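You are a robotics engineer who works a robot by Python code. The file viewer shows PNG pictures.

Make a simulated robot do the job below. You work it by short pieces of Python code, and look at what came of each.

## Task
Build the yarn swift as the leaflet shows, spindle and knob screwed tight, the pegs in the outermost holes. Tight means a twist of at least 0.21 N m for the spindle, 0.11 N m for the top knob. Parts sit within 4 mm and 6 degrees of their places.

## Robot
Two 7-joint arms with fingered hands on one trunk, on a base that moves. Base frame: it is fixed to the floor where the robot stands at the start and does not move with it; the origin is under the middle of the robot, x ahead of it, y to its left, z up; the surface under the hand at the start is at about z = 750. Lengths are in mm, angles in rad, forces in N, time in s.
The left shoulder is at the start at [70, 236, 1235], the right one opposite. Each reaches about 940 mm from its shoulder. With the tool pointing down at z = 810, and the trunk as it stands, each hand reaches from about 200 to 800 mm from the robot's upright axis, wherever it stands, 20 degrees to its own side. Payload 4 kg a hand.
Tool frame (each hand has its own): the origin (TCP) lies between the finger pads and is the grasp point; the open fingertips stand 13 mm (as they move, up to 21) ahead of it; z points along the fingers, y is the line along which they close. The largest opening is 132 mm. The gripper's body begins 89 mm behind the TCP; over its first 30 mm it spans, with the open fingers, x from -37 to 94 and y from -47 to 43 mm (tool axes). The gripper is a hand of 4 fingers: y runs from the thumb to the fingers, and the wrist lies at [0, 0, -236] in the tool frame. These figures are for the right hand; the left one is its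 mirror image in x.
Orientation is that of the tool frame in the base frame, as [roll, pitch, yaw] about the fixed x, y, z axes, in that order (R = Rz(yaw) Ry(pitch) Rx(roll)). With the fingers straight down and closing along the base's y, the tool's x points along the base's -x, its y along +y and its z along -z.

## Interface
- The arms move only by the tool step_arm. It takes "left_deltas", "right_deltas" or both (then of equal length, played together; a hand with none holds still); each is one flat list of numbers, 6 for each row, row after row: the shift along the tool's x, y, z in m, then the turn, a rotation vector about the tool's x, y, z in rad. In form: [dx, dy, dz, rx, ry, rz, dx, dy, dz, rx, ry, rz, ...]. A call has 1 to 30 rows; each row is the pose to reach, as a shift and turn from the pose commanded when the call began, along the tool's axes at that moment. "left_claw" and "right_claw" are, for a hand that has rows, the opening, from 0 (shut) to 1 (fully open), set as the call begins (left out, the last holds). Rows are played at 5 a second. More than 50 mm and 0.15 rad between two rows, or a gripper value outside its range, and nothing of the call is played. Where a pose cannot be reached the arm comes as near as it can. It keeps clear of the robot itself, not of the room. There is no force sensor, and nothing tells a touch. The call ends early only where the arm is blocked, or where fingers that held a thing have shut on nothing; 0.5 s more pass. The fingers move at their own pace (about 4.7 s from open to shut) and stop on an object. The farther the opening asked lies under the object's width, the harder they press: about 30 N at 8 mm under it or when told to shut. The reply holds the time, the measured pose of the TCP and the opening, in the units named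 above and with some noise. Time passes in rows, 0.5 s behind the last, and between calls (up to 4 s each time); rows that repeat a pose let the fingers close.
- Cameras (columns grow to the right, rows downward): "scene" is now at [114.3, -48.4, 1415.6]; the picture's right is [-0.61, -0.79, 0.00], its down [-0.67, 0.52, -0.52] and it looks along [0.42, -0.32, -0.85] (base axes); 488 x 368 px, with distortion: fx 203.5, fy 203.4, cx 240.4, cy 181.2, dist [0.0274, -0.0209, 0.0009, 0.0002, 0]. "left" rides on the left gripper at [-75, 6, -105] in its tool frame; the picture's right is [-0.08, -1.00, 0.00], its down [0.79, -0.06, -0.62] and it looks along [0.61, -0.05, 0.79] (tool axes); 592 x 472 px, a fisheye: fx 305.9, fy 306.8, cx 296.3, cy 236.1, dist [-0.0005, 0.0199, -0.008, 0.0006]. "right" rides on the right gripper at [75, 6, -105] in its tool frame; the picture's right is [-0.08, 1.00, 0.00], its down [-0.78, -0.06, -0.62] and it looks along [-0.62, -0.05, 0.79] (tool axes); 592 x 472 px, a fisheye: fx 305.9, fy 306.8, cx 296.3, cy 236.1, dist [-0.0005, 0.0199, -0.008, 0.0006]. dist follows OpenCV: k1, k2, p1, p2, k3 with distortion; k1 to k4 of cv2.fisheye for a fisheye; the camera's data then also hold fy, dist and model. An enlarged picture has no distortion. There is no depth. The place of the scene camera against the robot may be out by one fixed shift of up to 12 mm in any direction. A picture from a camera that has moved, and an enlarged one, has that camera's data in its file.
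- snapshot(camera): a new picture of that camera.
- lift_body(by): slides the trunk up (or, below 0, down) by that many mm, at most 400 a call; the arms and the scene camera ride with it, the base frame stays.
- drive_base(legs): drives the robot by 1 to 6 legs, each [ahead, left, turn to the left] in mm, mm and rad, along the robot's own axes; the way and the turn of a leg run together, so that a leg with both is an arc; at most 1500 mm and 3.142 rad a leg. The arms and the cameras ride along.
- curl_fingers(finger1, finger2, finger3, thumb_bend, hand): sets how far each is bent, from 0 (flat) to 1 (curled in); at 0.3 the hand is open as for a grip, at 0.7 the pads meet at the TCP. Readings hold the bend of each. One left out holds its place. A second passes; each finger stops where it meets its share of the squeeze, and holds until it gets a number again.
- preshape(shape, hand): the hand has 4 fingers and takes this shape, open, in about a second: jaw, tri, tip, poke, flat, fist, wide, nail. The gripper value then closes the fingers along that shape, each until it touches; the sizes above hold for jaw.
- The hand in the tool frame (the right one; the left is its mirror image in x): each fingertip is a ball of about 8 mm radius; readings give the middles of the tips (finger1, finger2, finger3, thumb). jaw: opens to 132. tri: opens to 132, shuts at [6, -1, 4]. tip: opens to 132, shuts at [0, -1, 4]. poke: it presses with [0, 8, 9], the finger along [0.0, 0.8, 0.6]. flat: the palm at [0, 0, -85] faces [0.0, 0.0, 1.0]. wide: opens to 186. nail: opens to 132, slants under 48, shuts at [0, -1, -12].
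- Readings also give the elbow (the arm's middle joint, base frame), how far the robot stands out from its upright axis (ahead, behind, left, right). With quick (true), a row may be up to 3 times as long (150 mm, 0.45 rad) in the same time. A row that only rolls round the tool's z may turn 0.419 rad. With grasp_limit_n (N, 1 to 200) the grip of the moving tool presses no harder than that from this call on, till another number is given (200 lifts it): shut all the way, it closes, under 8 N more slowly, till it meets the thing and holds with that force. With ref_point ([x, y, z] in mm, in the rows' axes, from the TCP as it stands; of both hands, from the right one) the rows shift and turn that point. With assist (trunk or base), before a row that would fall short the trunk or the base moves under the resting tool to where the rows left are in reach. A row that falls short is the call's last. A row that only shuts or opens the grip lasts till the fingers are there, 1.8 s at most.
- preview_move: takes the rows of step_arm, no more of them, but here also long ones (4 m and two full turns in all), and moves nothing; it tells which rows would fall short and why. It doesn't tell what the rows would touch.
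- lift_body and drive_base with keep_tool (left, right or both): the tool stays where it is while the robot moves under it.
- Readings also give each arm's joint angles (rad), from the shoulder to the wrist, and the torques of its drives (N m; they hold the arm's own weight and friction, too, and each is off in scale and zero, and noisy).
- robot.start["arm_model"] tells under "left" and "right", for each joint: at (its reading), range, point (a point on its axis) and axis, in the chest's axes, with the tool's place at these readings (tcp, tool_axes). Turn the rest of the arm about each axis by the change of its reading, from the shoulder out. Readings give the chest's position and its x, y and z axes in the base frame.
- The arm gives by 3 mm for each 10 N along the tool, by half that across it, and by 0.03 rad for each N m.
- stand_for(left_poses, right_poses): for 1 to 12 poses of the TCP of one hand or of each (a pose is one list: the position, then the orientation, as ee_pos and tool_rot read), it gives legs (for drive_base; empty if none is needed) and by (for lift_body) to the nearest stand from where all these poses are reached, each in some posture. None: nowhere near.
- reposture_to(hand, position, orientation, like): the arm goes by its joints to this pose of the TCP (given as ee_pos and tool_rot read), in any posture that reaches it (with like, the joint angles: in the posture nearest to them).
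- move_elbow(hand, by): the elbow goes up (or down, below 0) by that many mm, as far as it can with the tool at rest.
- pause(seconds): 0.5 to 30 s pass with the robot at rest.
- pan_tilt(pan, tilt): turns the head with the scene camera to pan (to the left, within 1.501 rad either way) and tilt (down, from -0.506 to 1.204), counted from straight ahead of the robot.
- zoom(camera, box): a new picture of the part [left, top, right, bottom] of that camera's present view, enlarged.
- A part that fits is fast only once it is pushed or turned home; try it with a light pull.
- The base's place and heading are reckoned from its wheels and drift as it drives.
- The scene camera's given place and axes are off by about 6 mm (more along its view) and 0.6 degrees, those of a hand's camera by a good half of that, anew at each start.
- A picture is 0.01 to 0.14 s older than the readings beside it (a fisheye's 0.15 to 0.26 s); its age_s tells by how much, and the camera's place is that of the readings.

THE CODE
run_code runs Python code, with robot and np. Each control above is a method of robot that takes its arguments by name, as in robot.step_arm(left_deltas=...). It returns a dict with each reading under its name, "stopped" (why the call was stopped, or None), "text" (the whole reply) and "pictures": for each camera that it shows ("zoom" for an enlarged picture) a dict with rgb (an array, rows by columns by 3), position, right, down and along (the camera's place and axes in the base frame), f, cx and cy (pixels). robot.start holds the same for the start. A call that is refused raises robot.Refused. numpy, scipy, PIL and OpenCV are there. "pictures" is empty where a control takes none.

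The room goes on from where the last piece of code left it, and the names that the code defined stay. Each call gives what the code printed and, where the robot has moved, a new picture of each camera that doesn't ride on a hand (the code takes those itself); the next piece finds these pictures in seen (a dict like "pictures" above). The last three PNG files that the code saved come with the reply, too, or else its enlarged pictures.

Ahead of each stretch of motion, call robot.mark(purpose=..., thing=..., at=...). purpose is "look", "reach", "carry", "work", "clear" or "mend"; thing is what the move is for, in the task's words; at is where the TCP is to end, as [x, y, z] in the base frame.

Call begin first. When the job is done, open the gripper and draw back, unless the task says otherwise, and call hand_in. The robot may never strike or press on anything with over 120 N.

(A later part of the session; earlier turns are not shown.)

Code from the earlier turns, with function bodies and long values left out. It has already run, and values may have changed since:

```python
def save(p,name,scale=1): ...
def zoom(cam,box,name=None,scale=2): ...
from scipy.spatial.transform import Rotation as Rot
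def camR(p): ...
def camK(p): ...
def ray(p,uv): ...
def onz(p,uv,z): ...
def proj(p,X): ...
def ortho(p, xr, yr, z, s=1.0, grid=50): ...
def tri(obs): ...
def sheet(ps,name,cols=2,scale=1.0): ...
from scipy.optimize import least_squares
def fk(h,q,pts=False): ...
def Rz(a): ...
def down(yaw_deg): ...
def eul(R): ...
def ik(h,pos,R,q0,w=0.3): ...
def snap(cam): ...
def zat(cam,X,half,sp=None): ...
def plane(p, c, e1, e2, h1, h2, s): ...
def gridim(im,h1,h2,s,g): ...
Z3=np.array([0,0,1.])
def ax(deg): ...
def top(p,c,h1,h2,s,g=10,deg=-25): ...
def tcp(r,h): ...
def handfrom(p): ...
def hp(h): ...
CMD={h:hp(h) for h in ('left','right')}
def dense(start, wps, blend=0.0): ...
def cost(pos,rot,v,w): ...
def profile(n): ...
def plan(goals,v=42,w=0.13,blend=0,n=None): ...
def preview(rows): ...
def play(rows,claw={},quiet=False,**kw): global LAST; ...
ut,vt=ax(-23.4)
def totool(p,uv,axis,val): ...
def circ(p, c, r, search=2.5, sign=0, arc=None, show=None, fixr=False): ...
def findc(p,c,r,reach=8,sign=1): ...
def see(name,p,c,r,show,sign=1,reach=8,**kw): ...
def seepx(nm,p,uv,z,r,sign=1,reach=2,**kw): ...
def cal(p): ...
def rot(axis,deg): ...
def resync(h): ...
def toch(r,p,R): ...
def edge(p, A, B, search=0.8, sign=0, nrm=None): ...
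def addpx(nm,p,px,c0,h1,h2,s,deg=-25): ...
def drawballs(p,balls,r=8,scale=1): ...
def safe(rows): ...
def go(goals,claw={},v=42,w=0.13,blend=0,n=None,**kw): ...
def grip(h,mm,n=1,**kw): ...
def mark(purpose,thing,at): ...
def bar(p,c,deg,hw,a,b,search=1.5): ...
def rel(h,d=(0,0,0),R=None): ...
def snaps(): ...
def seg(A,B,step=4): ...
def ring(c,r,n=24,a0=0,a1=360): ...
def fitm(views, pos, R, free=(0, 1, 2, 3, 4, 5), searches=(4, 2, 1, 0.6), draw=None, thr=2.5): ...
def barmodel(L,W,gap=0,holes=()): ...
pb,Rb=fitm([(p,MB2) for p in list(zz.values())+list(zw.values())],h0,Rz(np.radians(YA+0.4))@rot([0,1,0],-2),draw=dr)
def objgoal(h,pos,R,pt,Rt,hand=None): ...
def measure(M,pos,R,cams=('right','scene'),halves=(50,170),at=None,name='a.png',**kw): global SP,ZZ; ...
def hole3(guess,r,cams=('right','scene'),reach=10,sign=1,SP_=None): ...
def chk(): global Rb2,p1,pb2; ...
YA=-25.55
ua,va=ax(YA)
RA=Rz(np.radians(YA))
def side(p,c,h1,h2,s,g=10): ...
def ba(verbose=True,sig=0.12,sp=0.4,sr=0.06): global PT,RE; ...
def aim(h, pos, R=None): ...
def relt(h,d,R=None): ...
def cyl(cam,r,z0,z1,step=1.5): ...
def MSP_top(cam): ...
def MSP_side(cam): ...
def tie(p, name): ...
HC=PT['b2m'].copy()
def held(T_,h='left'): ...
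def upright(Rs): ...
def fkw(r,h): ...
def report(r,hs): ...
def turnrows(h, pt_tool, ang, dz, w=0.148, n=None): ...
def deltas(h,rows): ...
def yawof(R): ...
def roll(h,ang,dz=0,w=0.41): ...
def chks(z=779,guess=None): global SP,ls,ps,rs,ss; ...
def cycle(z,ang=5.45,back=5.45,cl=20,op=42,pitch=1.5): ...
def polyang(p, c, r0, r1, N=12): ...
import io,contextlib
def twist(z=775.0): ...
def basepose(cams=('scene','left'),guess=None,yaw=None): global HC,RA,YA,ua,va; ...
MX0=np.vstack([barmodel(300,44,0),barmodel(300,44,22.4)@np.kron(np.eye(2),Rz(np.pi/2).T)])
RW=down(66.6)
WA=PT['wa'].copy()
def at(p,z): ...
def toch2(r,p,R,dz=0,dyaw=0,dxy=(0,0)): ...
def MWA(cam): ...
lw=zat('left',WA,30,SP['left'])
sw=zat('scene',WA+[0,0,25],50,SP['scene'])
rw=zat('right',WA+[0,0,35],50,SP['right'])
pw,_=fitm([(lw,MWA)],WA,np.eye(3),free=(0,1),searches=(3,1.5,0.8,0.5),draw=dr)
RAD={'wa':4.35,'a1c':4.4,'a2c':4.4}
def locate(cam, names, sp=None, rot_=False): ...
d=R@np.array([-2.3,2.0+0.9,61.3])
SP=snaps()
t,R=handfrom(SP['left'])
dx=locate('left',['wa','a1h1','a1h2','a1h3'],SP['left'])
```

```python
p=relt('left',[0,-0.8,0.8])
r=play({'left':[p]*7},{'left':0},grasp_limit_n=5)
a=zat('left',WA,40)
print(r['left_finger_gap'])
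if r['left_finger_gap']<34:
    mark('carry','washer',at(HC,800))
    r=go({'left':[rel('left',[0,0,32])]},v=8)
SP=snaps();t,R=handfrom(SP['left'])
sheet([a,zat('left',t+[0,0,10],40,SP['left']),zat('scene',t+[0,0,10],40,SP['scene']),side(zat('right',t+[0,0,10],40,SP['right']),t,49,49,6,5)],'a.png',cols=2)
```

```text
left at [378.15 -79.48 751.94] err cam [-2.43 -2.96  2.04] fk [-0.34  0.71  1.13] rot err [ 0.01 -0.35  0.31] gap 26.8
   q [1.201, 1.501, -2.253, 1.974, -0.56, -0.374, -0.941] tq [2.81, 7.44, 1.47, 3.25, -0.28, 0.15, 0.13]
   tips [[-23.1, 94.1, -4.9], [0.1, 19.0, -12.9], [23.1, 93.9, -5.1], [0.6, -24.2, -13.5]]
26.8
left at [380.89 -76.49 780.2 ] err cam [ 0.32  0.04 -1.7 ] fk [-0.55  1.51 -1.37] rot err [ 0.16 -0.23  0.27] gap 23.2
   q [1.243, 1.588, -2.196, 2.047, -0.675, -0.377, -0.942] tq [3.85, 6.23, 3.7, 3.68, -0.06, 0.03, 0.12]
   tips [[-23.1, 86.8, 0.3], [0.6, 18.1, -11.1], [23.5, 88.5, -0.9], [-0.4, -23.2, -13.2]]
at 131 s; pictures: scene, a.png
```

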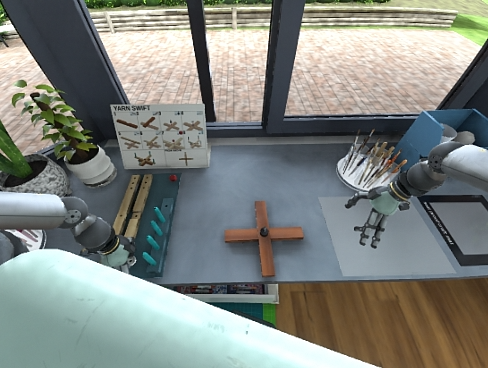

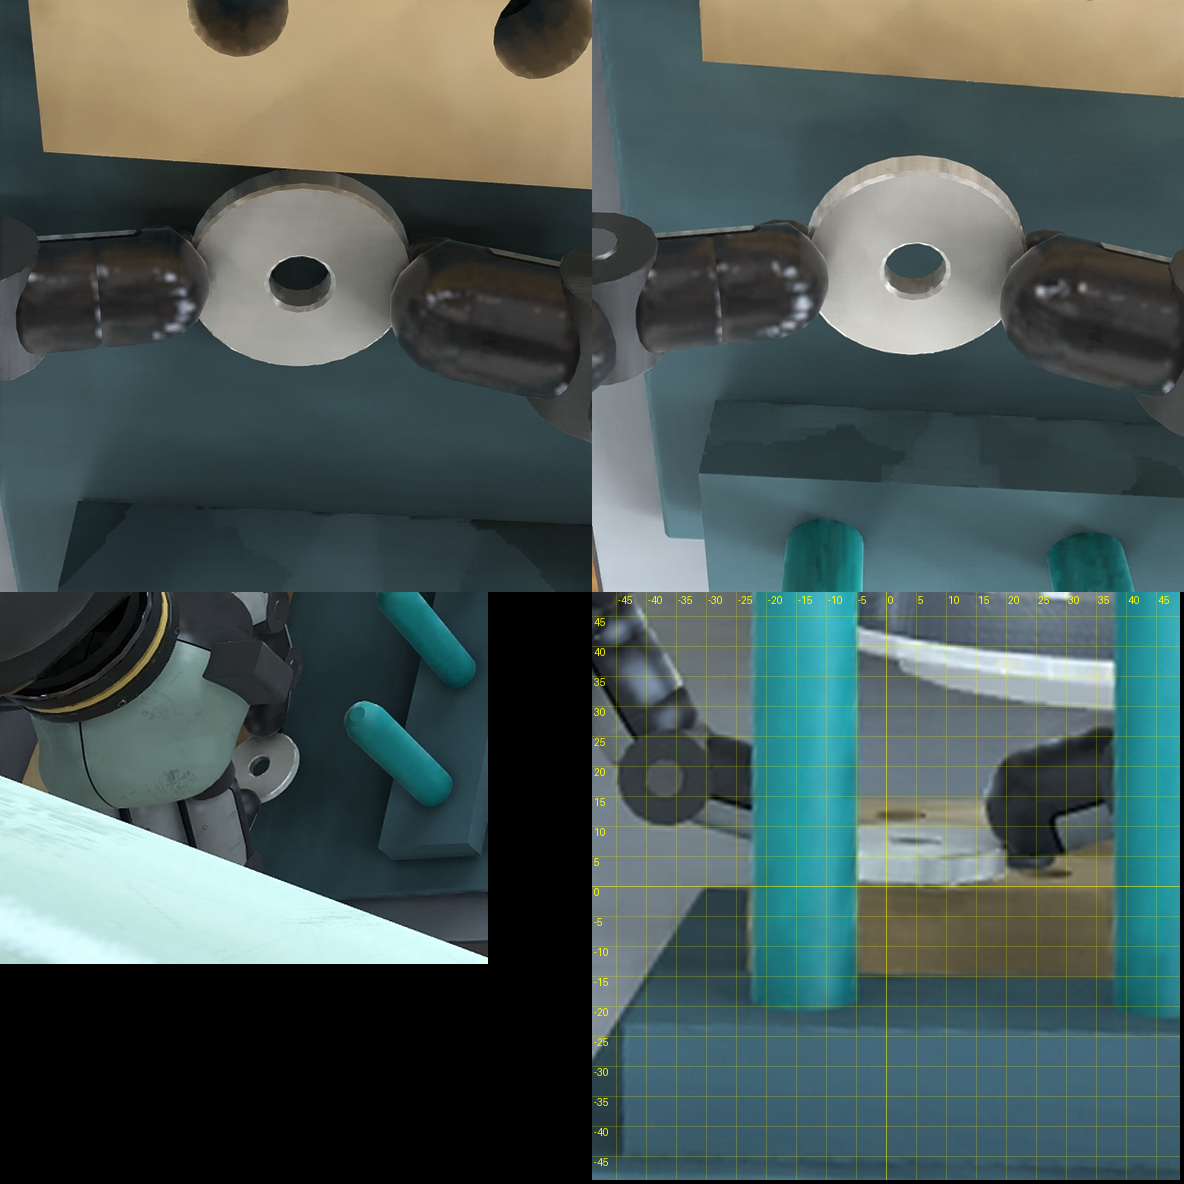

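```python
RW2=down(YA+90)
wp=[(at(WA+5*ut,830),RW),(at(WA+40*ut,885),RW),(at(WA+62*ut-10*vt,912),RW),(at(WA+85*ut-130*vt,912),RW),(at(HC+12*va-2*ua,872),RW2),(at(HC-2*ua,843),RW2)]
r=go({'left':wp},v=30,blend=22)
```

```text
left at [ 273.4  -547.13  841.28] err cam [ 1.98 -1.74 -1.72] fk [ 0.42  1.28 -0.57] rot err [-0.05 -0.21  0.28] gap 22.7
   q [1.412, 0.269, -1.906, 1.602, -1.192, -0.164, 0.103] tq [21.5, -0.57, 6.0, 1.52, 0.02, 0.07, 0.02]
   tips [[-23.1, 86.8, 0.3], [0.6, 18.1, -11.1], [23.5, 88.5, -0.9], [-0.4, -23.2, -13.2]]
at 136 s; pictures: scene
```

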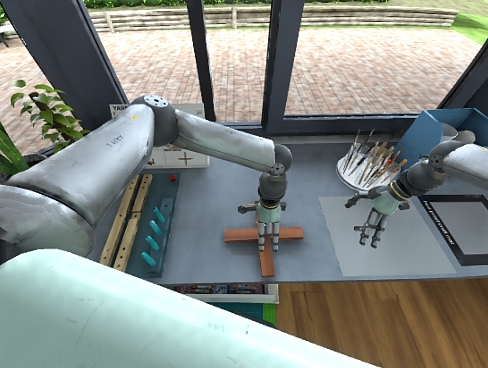

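```python
def MWA(cam):
    a=np.degrees(np.arctan2(cam[1],cam[0]))
    return np.vstack([ring((0,0,-0.4),16,16,a+120,a+240),ring((0,0,0),15.5,14,a-60,a+60),ring((0,0,-0.4),4.35,10,a-80,a+80),ring((0,0,-4.6),16,16,a-60,a+60)])
def chkw(zt=8):
    global SP,pw,Rw,psh,lw,rw,sw
    SP=snaps();t,R=handfrom(SP['left']);c_=t+[0,0,0]
    lw=zat('left',c_-[0,0,5],38,SP['left']);rw=zat('right',c_-[0,0,15],40,SP['right']);sw=zat('scene',c_,40,SP['scene']);dr=[]
    pw,Rw=fitm([(lw,MWA)],t+R@[0,-2.3,-zt],np.eye(3),free=(0,1,2,3,4),searches=(2,1,0.5),draw=dr);print('washer in tool',R.T@(pw-t))
    psh,_=fitm([(lw,MSP_top)],at(HC,774.5),np.eye(3),free=(0,1),searches=(3,1.5,0.8,0.5),thr=1.0)
    psh,_=fitm([(lw,MSP_top)],psh,np.eye(3),free=(0,1,2),searches=(0.8,0.5),thr=1.0,draw=dr)
    print('left camera: washer top - shaft top (u,v,z)',(pw-psh-[0,0,55.5])@RA,'tilt',np.degrees(Rw[:,2]@RA)[:2])
    sheet(dr+[side(rw,at(HC,830),29,29,10,5),sw],'a.png',cols=2)
chkw()
```

```text
fit [ 276.95 -547.45  848.95] rpy [-0.21  0.6  -0.  ] med 0.04 [53]
washer in tool [-1.13 -3.41 -7.66]
fit [ 274.13 -545.35  774.5 ] rpy [0. 0. 0.] med 0.11 [87]
fit [ 274.08 -545.5   774.12] rpy [0. 0. 0.] med 0.09 [87]
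left camera: washer top - shaft top (u,v,z) [ 3.42 -0.62 19.33] tilt [0.46 0.43]
at 136 s; pictures: a.png
```

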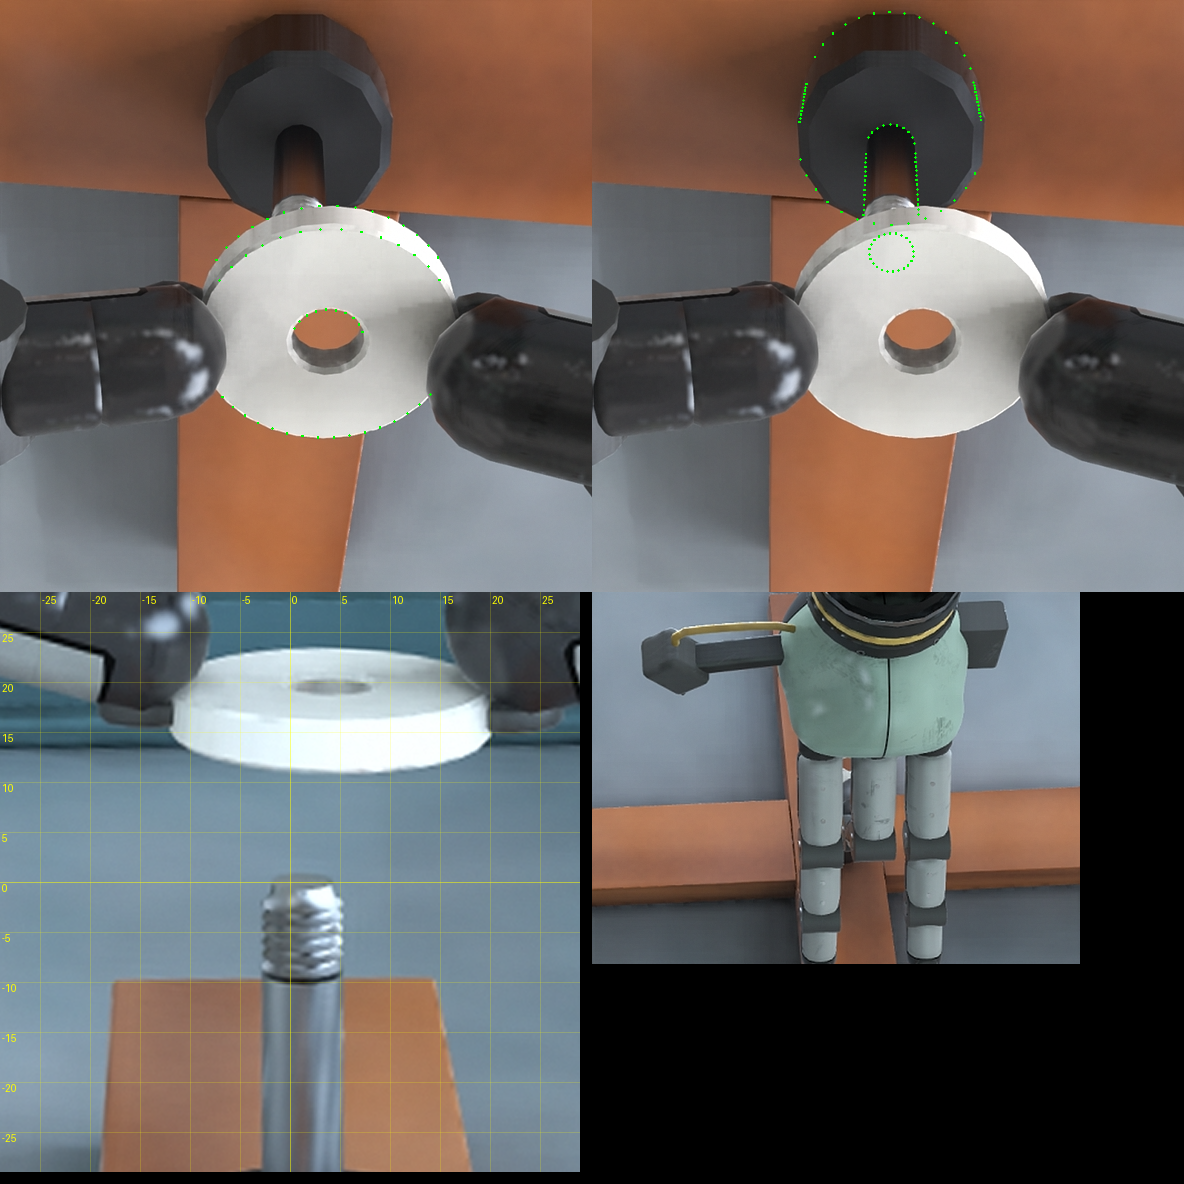

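```python
r=go({'left':[rel('left',-3.1*ua+0.6*va+[0,0,-12.5])]},v=7)
```

```text
left at [ 271.5  -544.39  829.43] err cam [ 2.67 -0.8  -1.07] fk [ 1.76  2.02 -1.19] rot err [-0.19 -0.04  0.29] gap 22.7
   q [1.389, 0.267, -1.918, 1.588, -1.171, -0.182, 0.091] tq [21.83, 0.16, 6.3, 2.58, -0.05, 0.0, 0.17]
   tips [[-23.1, 86.8, 0.3], [0.6, 18.1, -11.1], [23.5, 88.5, -0.9], [-0.4, -23.2, -13.2]]
at 137 s; pictures: scene
```

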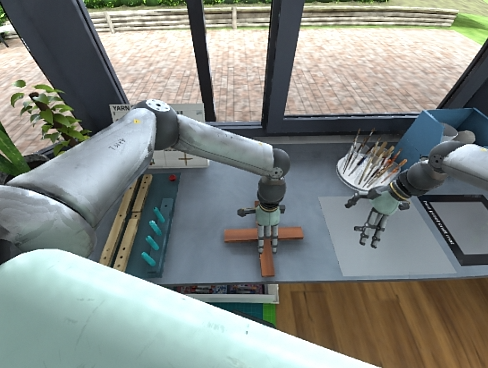

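```python
chkw(7.7)
```

```text
fit [ 275.07 -544.69  837.1 ] rpy [-0.3   0.72 -0.  ] med 0.03 [54]
washer in tool [-1.13 -3.41 -7.67]
fit [ 273.71 -544.59  774.5 ] rpy [0. 0. 0.] med 0.14 [89]
fit [ 273.62 -544.97  773.56] rpy [0. 0. 0.] med 0.11 [85]
left camera: washer top - shaft top (u,v,z) [1.21 0.85 8.05] tilt [0.54 0.57]
at 137 s; pictures: a.png
```

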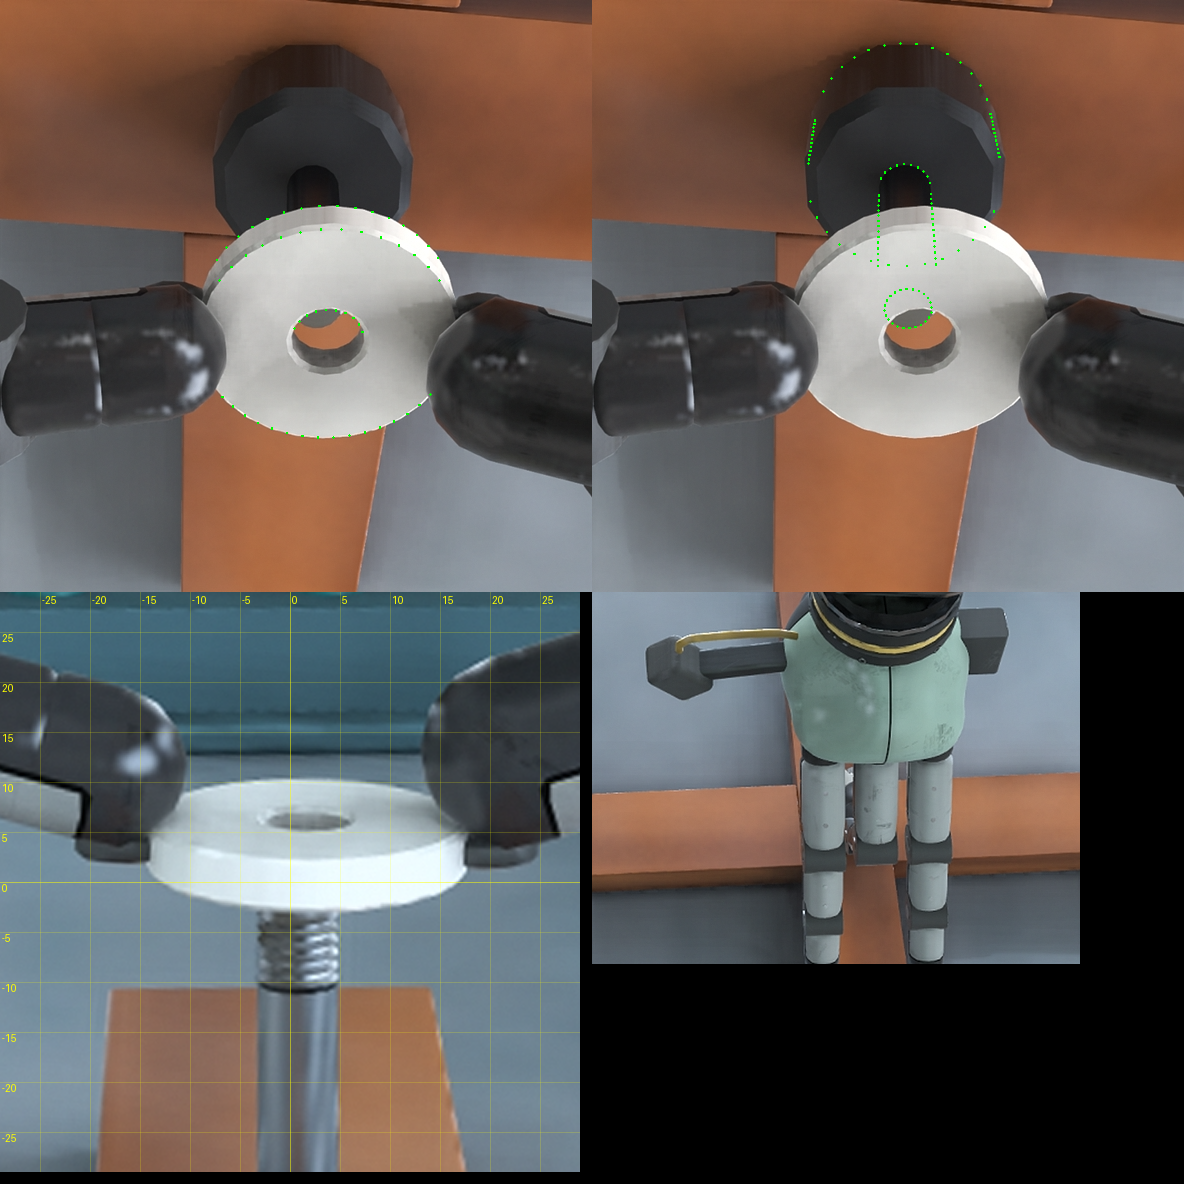

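```python
c_=-1.05*ua-0.25*va
rows={'left':[rel('left',c_+[0,0,-z]) for z in (0.3,1.5,3.5,6,9)]}
r=play(safe(rows))
chkw(7.7)
```

```text
left at [ 269.37 -543.64  820.06] err cam [ 1.6  -0.24 -1.44] fk [-0.32  2.01 -1.35] rot err [-0.12 -0.2   0.26] gap 22.7
   q [1.372, 0.258, -1.925, 1.573, -1.159, -0.192, 0.084] tq [20.37, -0.05, 6.01, 2.73, -0.01, 0.21, 0.16]
   tips [[-23.1, 86.8, 0.3], [0.7, 18.0, -12.0], [23.5, 88.5, -0.9], [-0.4, -23.2, -13.2]]
fit [ 273.02 -544.01  827.72] rpy [-0.57  0.86 -0.01] med 0.03 [54]
washer in tool [-1.12 -3.53 -7.65]
fit [ 274.13 -543.48  774.5 ] rpy [0. 0. 0.] med 0.26 [88]
fit [ 273.64 -544.48  772.55] rpy [0. 0. 0.] med 0.11 [94]
left camera: washer top - shaft top (u,v,z) [-0.76  0.18 -0.33] tilt [0.56 0.87]
at 138 s; pictures: scene, a.png
```

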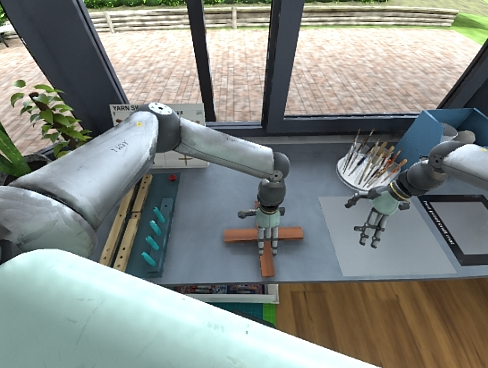

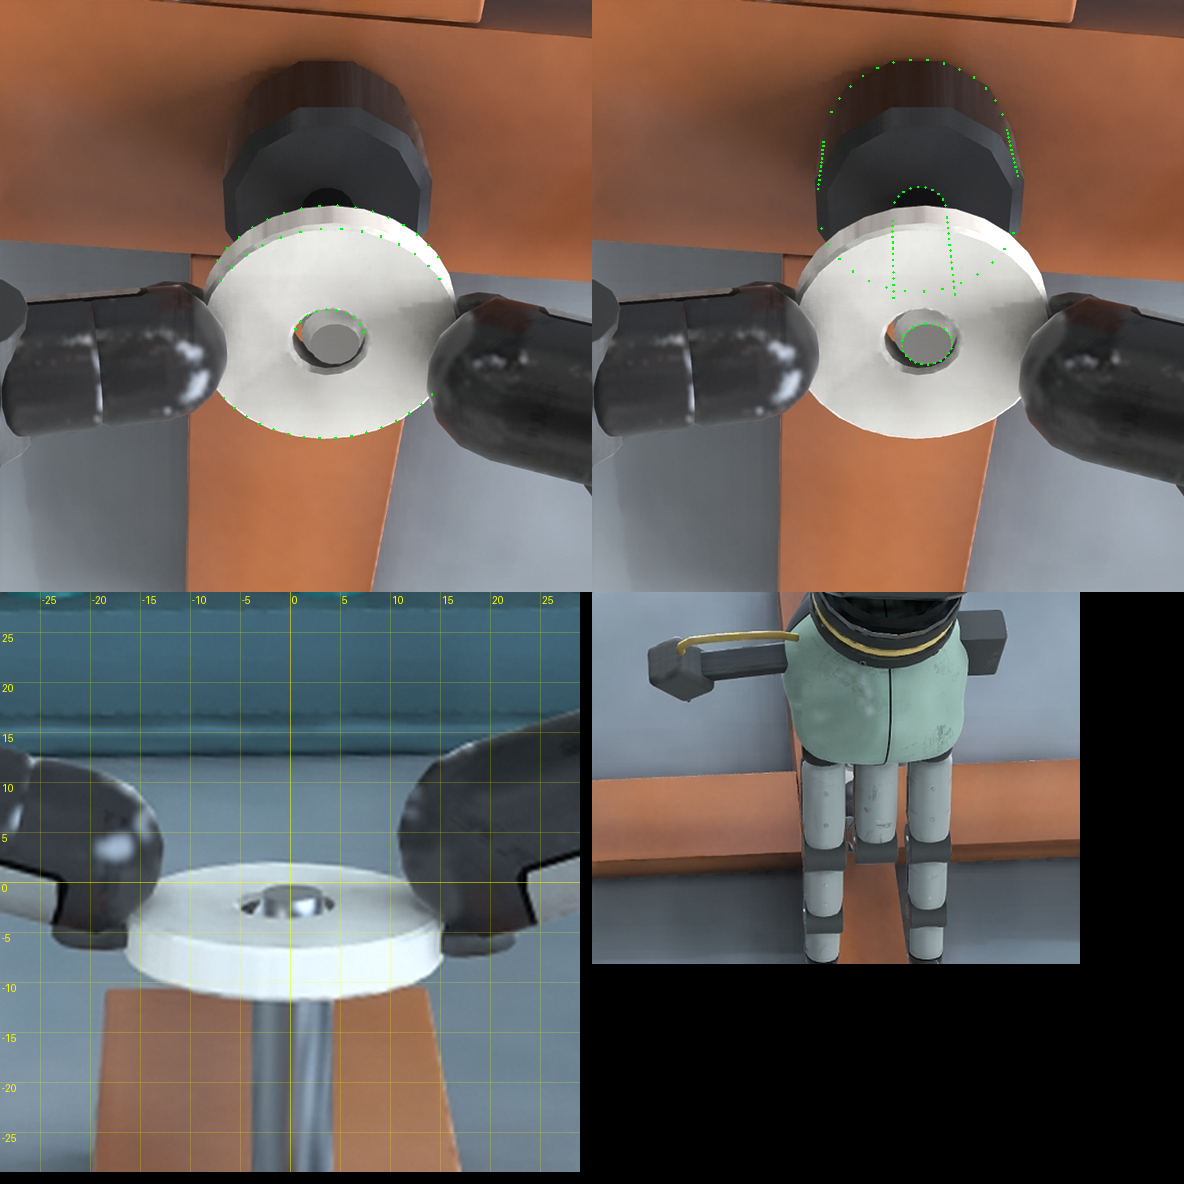

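```python
r=go({'left':[rel('left',0.6*ua+[0,0,-4]),rel('left',0.6*ua+[0,0,-26.5])]},v=7)
SP=snaps();a=side(zat('right',at(HC,805),40,SP['right']),at(HC,805),32,32,9,5)
mark('clear','washer',at(HC,862))
r=play({'left':[CMD['left']]*3},{'left':43},grasp_limit_n=200,quiet=True)
r=go({'left':[rel('left',[0,0,70])]},v=30)
SP=snaps();b=side(zat('right',at(HC,805),40,SP['right']),at(HC,805),32,32,9,5)
sheet([a,b,zat('left',at(HC,805),40,SP['left'])],'a.png',cols=3)
```

```text
left at [ 272.34 -545.19  792.85] err cam [ 4.02 -1.55 -2.15] fk [ 1.37  2.38 -1.55] rot err [-0.14 -0.07  0.27] gap 22.9
   q [1.328, 0.241, -1.95, 1.506, -1.114, -0.206, 0.037] tq [21.27, -0.71, 5.68, 1.48, 0.05, -0.17, 0.09]
   tips [[-23.1, 86.8, 0.3], [0.3, 17.3, -11.4], [23.5, 88.5, -0.9], [-0.4, -23.2, -13.2]]
left at [ 270.06 -545.11  863.73] err cam [ 1.75 -1.47 -1.27] fk [ 1.29  0.91 -1.13] rot err [-0.14 -0.11  0.3 ] gap 41.5
   q [1.433, 0.286, -1.866, 1.651, -1.241, -0.161, 0.134] tq [21.47, -1.07, 6.84, 1.63, -0.04, 0.13, 0.1]
   tips [[-23.2, 101.8, -12.4], [0.7, 28.7, -10.4], [23.1, 97.9, -9.5], [-0.4, -32.0, -12.4]]
at 143 s; pictures: scene, a.png
```

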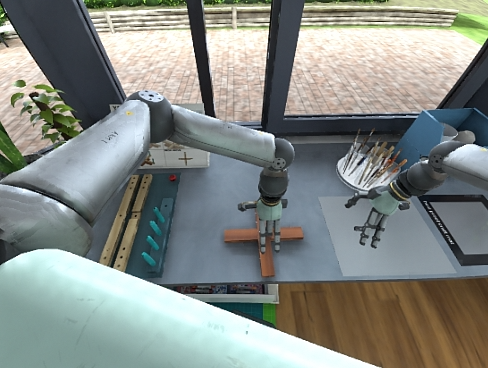

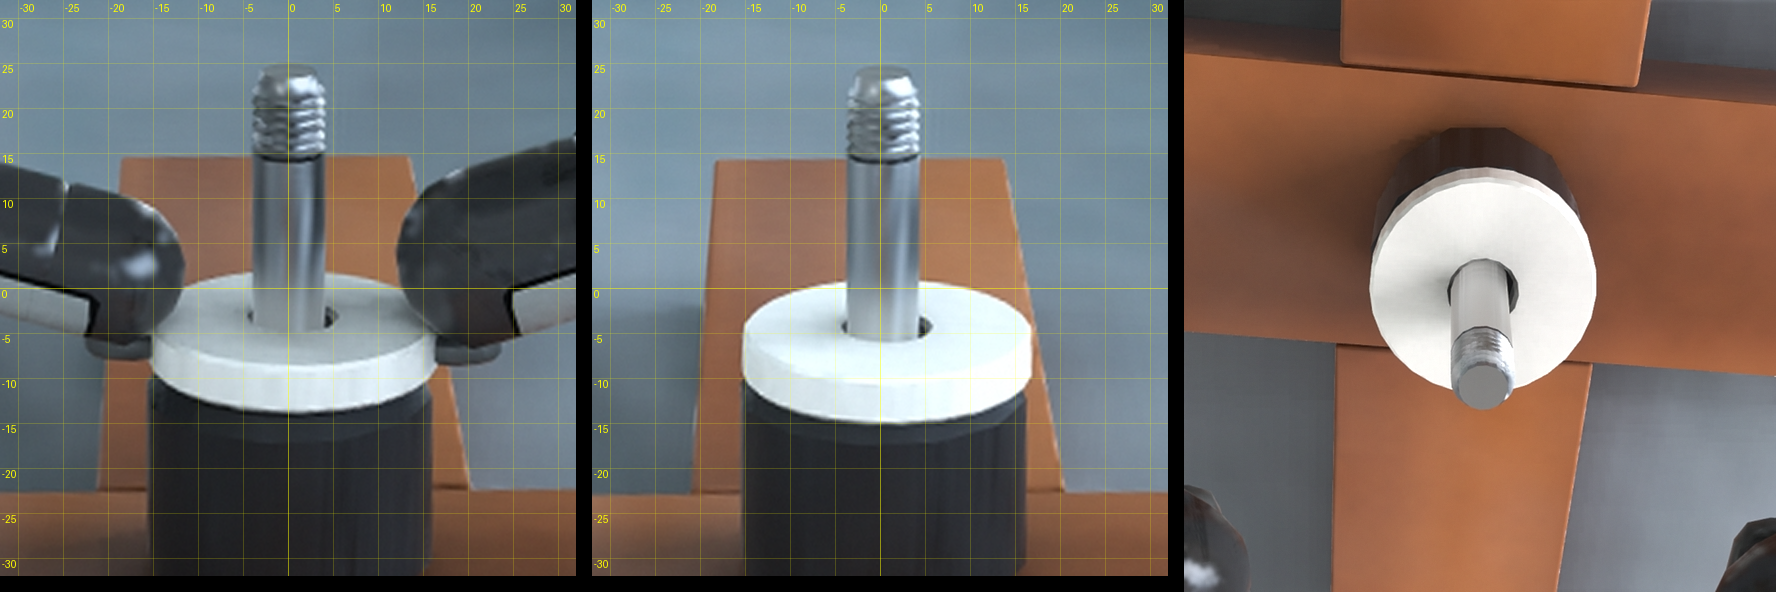

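```python
ya1=np.degrees(np.arctan2(*(PT['a1f2']-PT['a1h1'])[1::-1]));print(ya1)
u1,v1=ax(ya1);RG=down(ya1+180);G1=PT['a1c']-47*u1
mark('reach','lower arm (notch up)',at(G1,776))
r=robot.preshape(shape='jaw',hand='left')
wp=[(at(G1-200*vt,908),down(ya1+150)),(at(G1-25*vt,908),RG),(at(G1,870),RG),(at(G1,812),RG)]
r=go({'left':wp},{'left':40},v=38,blend=22)
```

```text
-23.21467208518158
left at [532.24 -96.3  810.29] err cam [ 1.41  1.46 -1.71] fk [ 0.89  4.85 -2.19] rot err [-0.03 -0.14  0.33] gap 39.4
   q [1.234, 1.457, -1.897, 1.651, -0.915, -0.082, 0.529] tq [8.83, 7.41, 5.72, 0.46, 0.13, 0.07, 0.1]
   tips [[-23.1, 28.5, 4.5], [0.0, 27.7, 4.9], [22.5, 26.9, 5.4], [-0.5, -28.5, 2.9]]
at 148 s; pictures: scene
```

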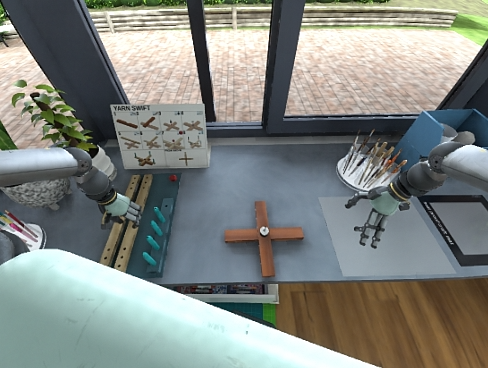

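```python
SP=snaps();t,R=handfrom(SP['left'])
dx=locate('left',['a1h3','a1c','a1f3','a1f2'],SP['left'])
print('grip point in tool',R.T@(at(G1,776.7)-t-dx[:3]))
HOLES=[((s*x,0,0),4.8) for s in (1,-1) for x in (140,170,200)]
MA1=barmodel(440,34,17.4,HOLES+[((0,0,-9),4.4)]);MA2=barmodel(440,34,0,HOLES+[((0,0,0),4.4)])
dr=[]
pa,Ra=fitm([(zat('left',at(G1+k*u1,776),60,SP['left']),MA1) for k in (-70,40,180)],at(PT['a1c'],776.7)-dx[:3],Rz(np.radians(ya1)),free=(0,1,2,5),searches=(1.5,0.8,0.5),draw=dr)
print('grip point in tool',R.T@(pa-47*Ra[:,0]-t))
sheet([SP['left']]+dr,'a.png')
```

```text
camera offset [ 5.21  5.96 11.01 -1.35  2.34 -1.11] rms 0.6908190525607794
grip point in tool [-3.32  9.43 44.58]
fit [ 567.08 -122.44  766.69] rpy [  0.     0.   -23.05] med 0.08 [16, 13, 3]
grip point in tool [-4.85 10.42 43.58]
at 148 s; pictures: loc.png, a.png
```

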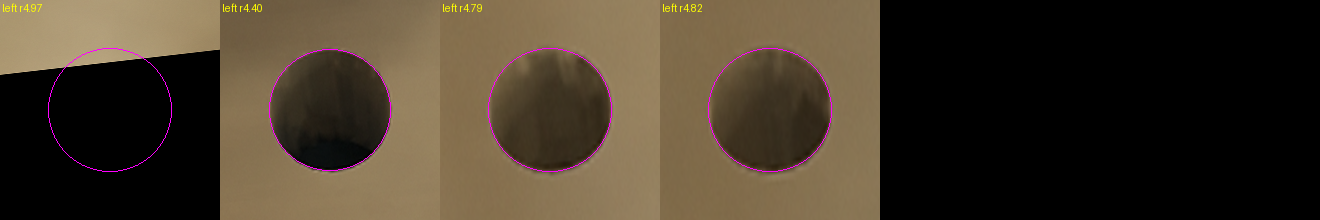

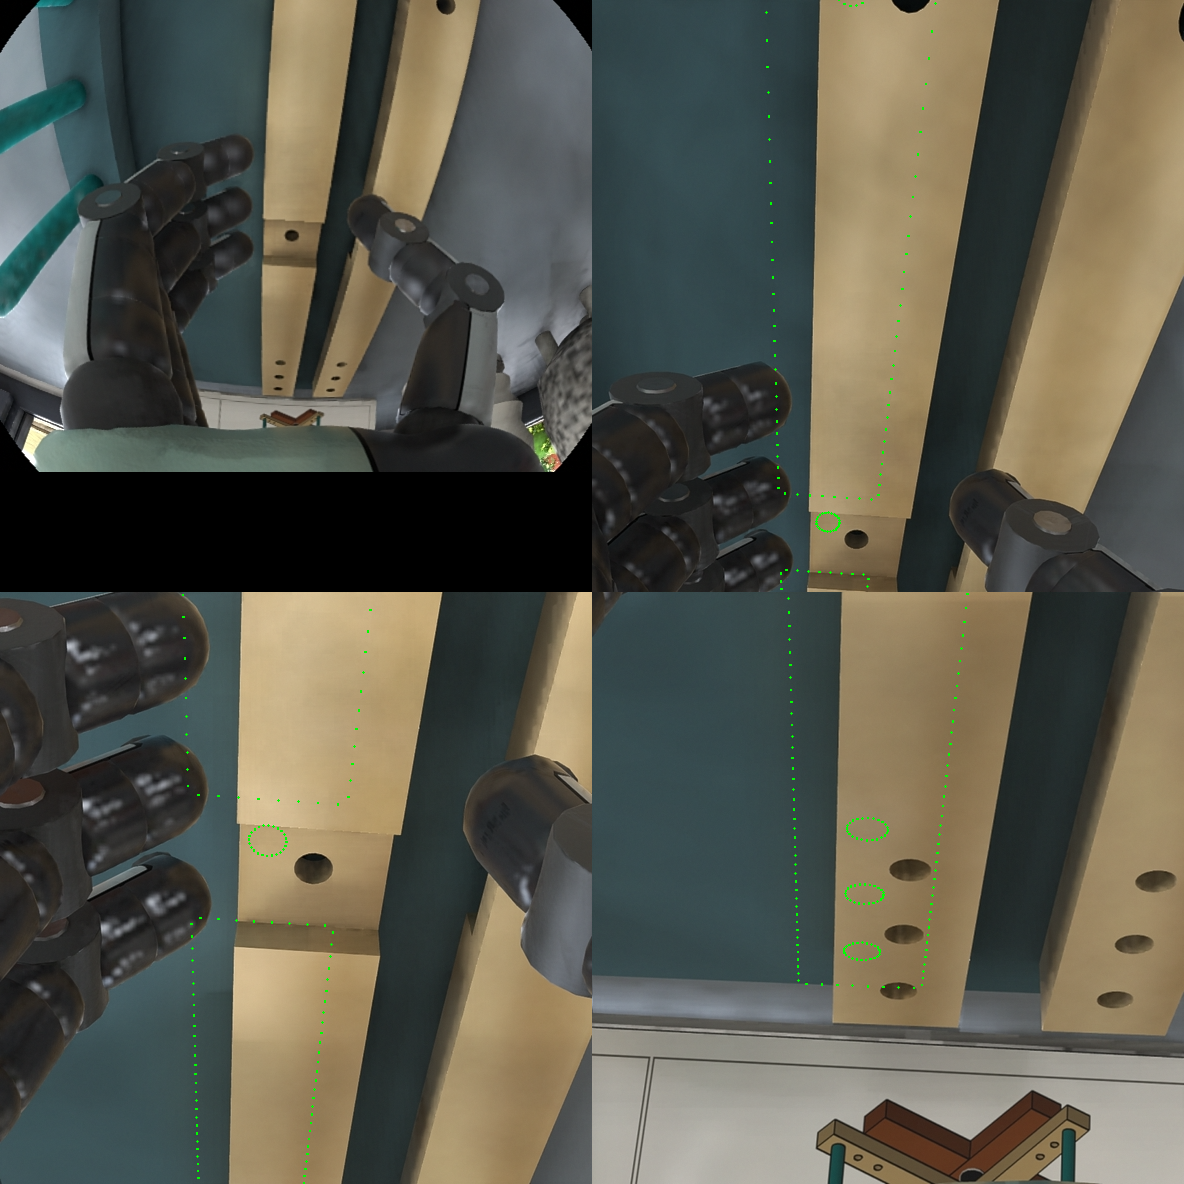

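```python
dx=locate('left',['a1c','a1f3','a1f2','a2f3','a2f2'],SP['left'])
print('grip point in tool',R.T@(at(G1,776.7)-t-dx[:3]))
dr=[]
pa,Ra=fitm([(zat('left',at(G1+k*u1,776),60,SP['left']),MA1) for k in (-70,40,180)],at(PT['a1c'],776.7)-dx[:3],Rz(np.radians(ya1)),free=(0,1,2,5),searches=(2,1.2,0.8,0.5),draw=dr)
go1=R.T@(pa-47*Ra[:,0]-t);print('grip point in tool',go1,'yaw',yawof(R))
sheet(dr,'a.png',cols=3)
```

```text
camera offset [ 2.86 -3.56  1.1  -0.05  0.17 -0.03] rms 0.02092683312703101
grip point in tool [-4.83 -0.27 34.67]
fit [ 571.38 -112.57  776.14] rpy [  0.    0.  -23.2] med 0.08 [91, 111, 166]
grip point in tool [-4.69 -0.47 34.14] yaw 157.11226037234573
at 148 s; pictures: loc.png, a.png
```

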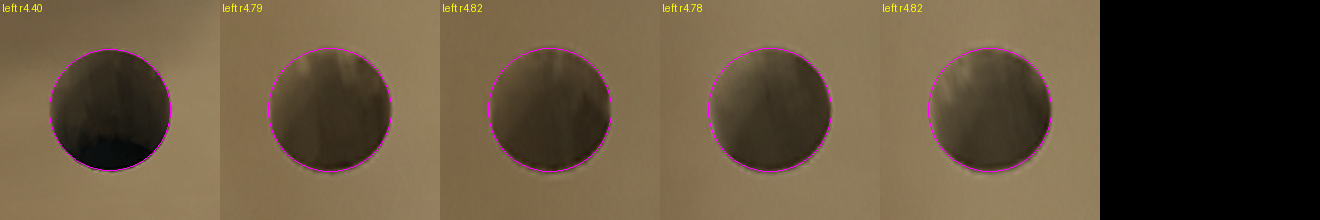

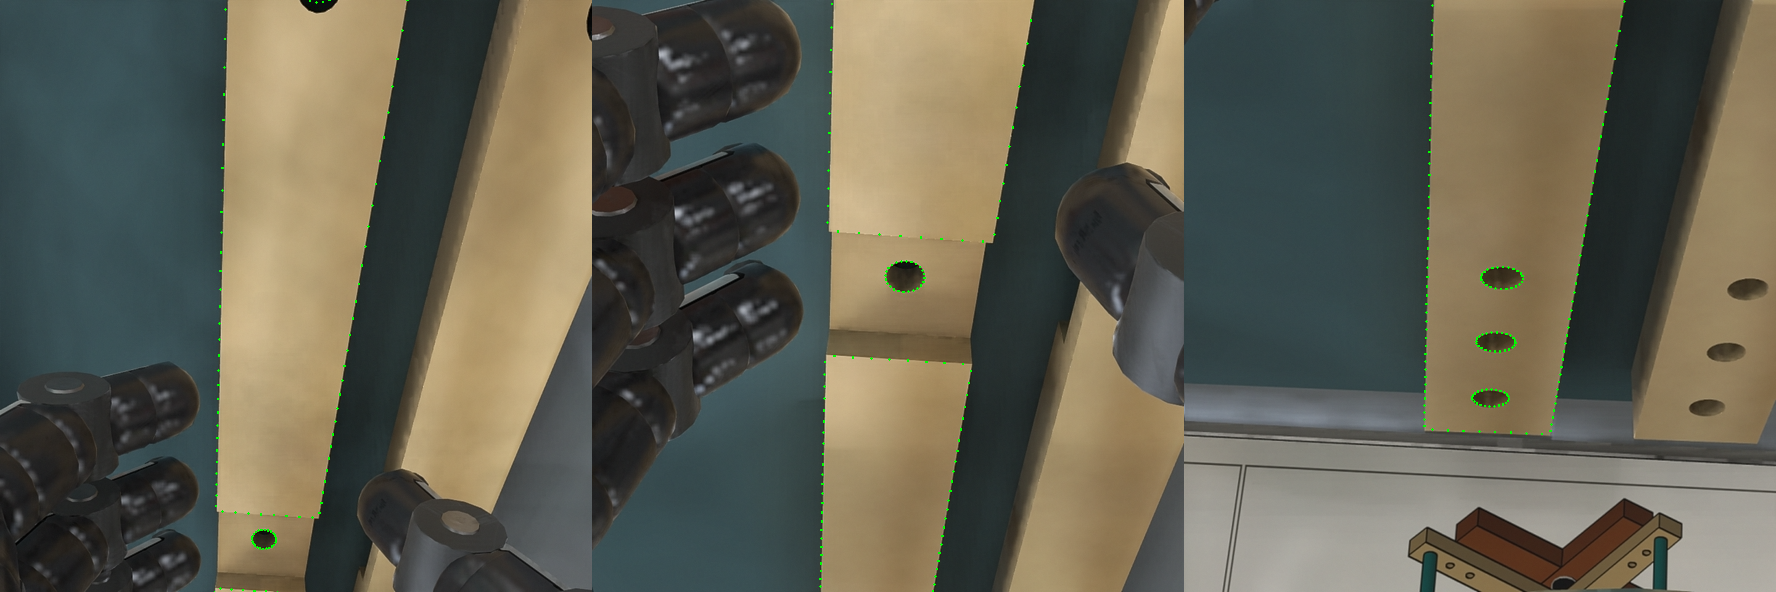

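```python
d=R@np.array([-4.7,0.8,35.3])
r=go({'left':[rel('left',d+[0,0,16],rot(Z3,-0.3)),rel('left',d,rot(Z3,-0.3))]},v=10)
SP=snaps();t,R=handfrom(SP['left'])
def fitarm(M,pa,Ra,cams=('left',),free=(0,1,2,3,4,5),searches=(3,1.5,0.8,0.5),ks=(-130,0,170),half=60,name='a.png'):
    dr=[];global ZZ
    ZZ=[zat(c_,pa+k*Ra[:,0],half,SP[c_]) for c_ in cams for k in ks]
    o=fitm([(p,M) for p in ZZ],pa,Ra,free=free,searches=searches,draw=dr,thr=1.5);sheet(dr,name,cols=len(ks));return o
pa,Ra=fitarm(MA1,t+R@[47,-1.3,-1],Ra,free=(0,1,2,5))
o=R.T@(pa-47*Ra[:,0]-t);print('grip point in tool',o)
assert abs(o[1]+1)<2.2 and -3.5<o[2]<0.5
r=play({'left':[relt('left',[0,o[1]+0.7,0])]*4},{'left':23})
mark('carry','lower arm (notch up)',at(HC+47*va,818))
r=go({'left':[rel('left',[0,0,40])]},v=12)
SP=snaps();t,R=handfrom(SP['left'])
pa,Ra=fitarm(MA1,t+R@[47,-0.7,0],Ra@rot([0,1,0],1),searches=(5,3,1.5,0.8,0.5));print(R.T@(pa-t))
```

```text
left at [525.44 -94.78 775.13] err cam [-0.84  1.91 -1.55] fk [-0.39  5.15 -0.81] rot err [ 0.03 -0.12  0.23] gap 39.5
   q [1.159, 1.405, -1.925, 1.602, -0.812, -0.086, 0.525] tq [9.2, 8.94, 5.11, 0.21, 0.08, -0.01, 0.06]
   tips [[-23.1, 28.5, 4.5], [0.0, 27.7, 4.9], [22.5, 26.9, 5.4], [-0.5, -28.5, 2.9]]
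fit [ 570.21 -111.71  774.89] rpy [  0.     0.   -23.14] med 0.06 [145, 229, 161]
grip point in tool [ 0.82 -2.03  0.25]
left at [526.05 -93.32 774.5 ] err cam [-0.76  2.15 -2.19] fk [-1.07  5.98 -1.89] rot err [ 0.07 -0.18  0.21] gap 30.7
   q [1.155, 1.407, -1.925, 1.6, -0.808, -0.084, 0.522] tq [9.55, 9.21, 5.07, 0.81, 0.02, 0.02, 0.14]
   tips [[-23.5, 21.6, 5.0], [-0.8, 22.6, 4.9], [23.0, 22.2, 5.5], [-0.4, -22.8, 3.1]]
left at [527.18 -93.63 815.86] err cam [ 0.37  1.84 -0.83] fk [-0.15  3.92 -1.32] rot err [ 0.07 -0.07  0.29] gap 30.8
   q [1.216, 1.478, -1.864, 1.681, -0.932, -0.094, 0.525] tq [9.55, 8.9, 5.98, 1.24, 0.07, 0.04, 0.07]
   tips [[-23.5, 21.6, 5.0], [-0.8, 22.6, 4.9], [23.0, 22.2, 5.5], [-0.4, -22.8, 3.1]]
fit [ 572.63 -111.66  816.85] rpy [  1.13   0.85 -23.39] med 0.05 [153, 216, 162]
[48.88 -1.35 -0.96]
at 152 s; pictures: scene, a.png
```

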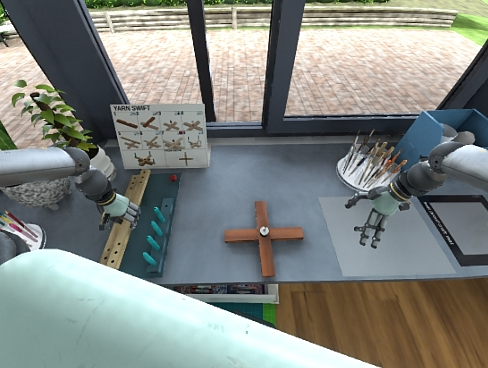

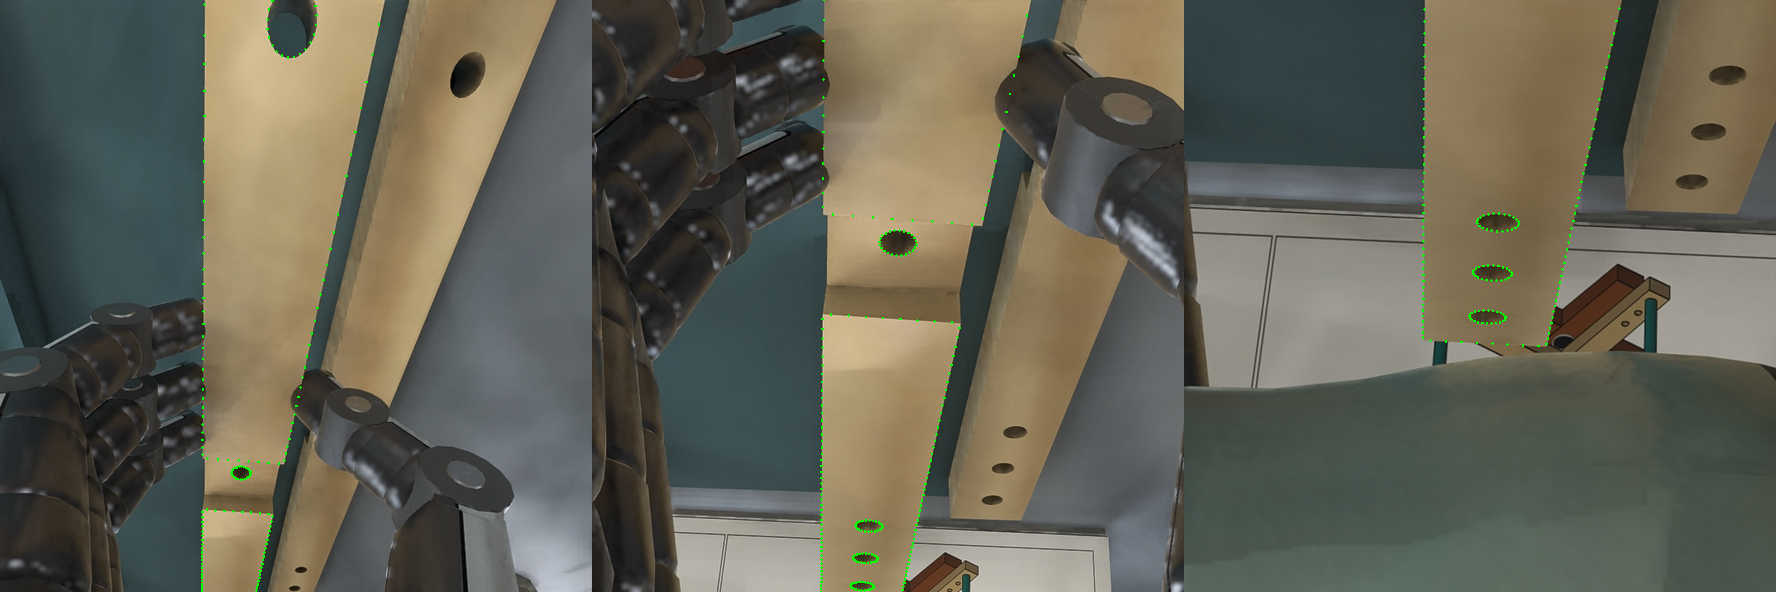

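```python
AT=(R.T@(pa-t),R.T@Ra)
RA1=Rz(np.radians(YA-90))
def handfor(T_,p,R): Rh=R@T_[1].T;return p-Rh@T_[0],Rh
ERR=np.array([2.0,-0.8,-1.4])
hg,hR=handfor(AT,at(HC,862),RA1);hg=hg-ERR;hR=rot(Z3,-0.28)@hR
w1=rel('left',[0,0,112]);w2=(w1[0]-170*vt-15*ut,rot(Z3,-25)@w1[1])
r=go({'left':[w1,w2,(hg+[0,0,28]+10*va,hR),(hg,hR)]},v=34,w=0.11,blend=30)
```

```text
left at [ 291.79 -498.52  860.63] err cam [ 2.24  1.55 -1.07] fk [2.65 3.74 0.12] rot err [-0.03 -0.42  0.39] gap 30.8
   q [1.442, 0.44, -1.897, 1.785, -1.199, -0.182, 0.103] tq [21.44, -0.23, 7.01, 2.27, -0.05, 0.1, 0.2]
   tips [[-23.5, 21.6, 5.0], [-0.8, 22.6, 4.9], [23.0, 22.2, 5.5], [0.3, -24.1, 3.4]]
at 158 s; pictures: scene
```

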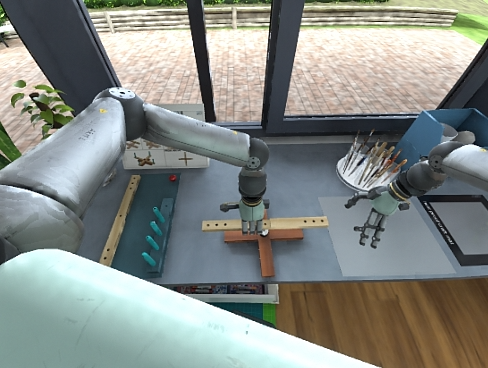

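```python
def shifted(p,d): q=dict(p);q['position']=np.array(p['position'])+d;return q
def quiet(f,*a,**k):
    with contextlib.redirect_stdout(io.StringIO()): return f(*a,**k)
def chka(M,T_,Rt,extra=None):
    global SP,pa,Ra,pb,Rb
    SP=snaps();pa0,Ra0=held(T_);dr=[]
    Z={c_:[zat(c_,at(HC,pa0[2]-25),55,SP[c_]),zat(c_,at(HC,800),{'left':110,'right':170,'scene':200}[c_],SP[c_])] for c_ in SP}
    for cams in (('left',),('right','scene'),('left','right','scene')):
        vs_=[p for c_ in cams for p in Z[c_]]
        if len(cams)==3:
            vs_=[]
            for c_ in cams:
                if c_=='left': d=pb-pbl
                else: d=np.zeros(3)
                vs_+=[shifted(p,d) for p in Z[c_]]
        pb,Rb=quiet(fitm,[(p,MX0) for p in vs_],at(HC,775.3),RA,free=(0,1,2,5),searches=(3,1.5,0.8,0.5),thr=1.5)
        pa,Ra=quiet(fitm,[(p,M) for p in vs_],pa0,Ra0,searches=(4,2.5,1.5,0.8,0.5),thr=1.5,draw=dr if len(cams)==3 else None)
        if cams==('left',): pbl=pb
        print(cams,'base',pb,'%.2f'%np.degrees(eul(Rb)[2]),'| hole bottom - base (u,v,z)',(pa-18*Ra[:,2]-pb)@RA,'rot (u,v,z)',np.degrees(Rot.from_matrix(Ra@Rt.T).as_rotvec())@RA)
    sheet(dr[::2]+dr[1::2],'a.png',cols=3)
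chka(MA1,AT,RA1)
```

```text
('left',) base [ 272.33 -545.6   773.83] -23.87 | hole bottom - base (u,v,z) [ 0.6   2.23 70.38] rot (u,v,z) [ 0.26 -0.39  0.04]
('right', 'scene') base [ 273.17 -546.44  773.52] -23.80 | hole bottom - base (u,v,z) [ 0.4   1.22 70.33] rot (u,v,z) [ 0.23 -3.07  0.05]
('left', 'right', 'scene') base [ 273.19 -546.47  773.52] -23.83 | hole bottom - base (u,v,z) [ 0.28  1.5  70.26] rot (u,v,z) [ 0.25 -2.66  0.06]
at 158 s; pictures: a.png
```

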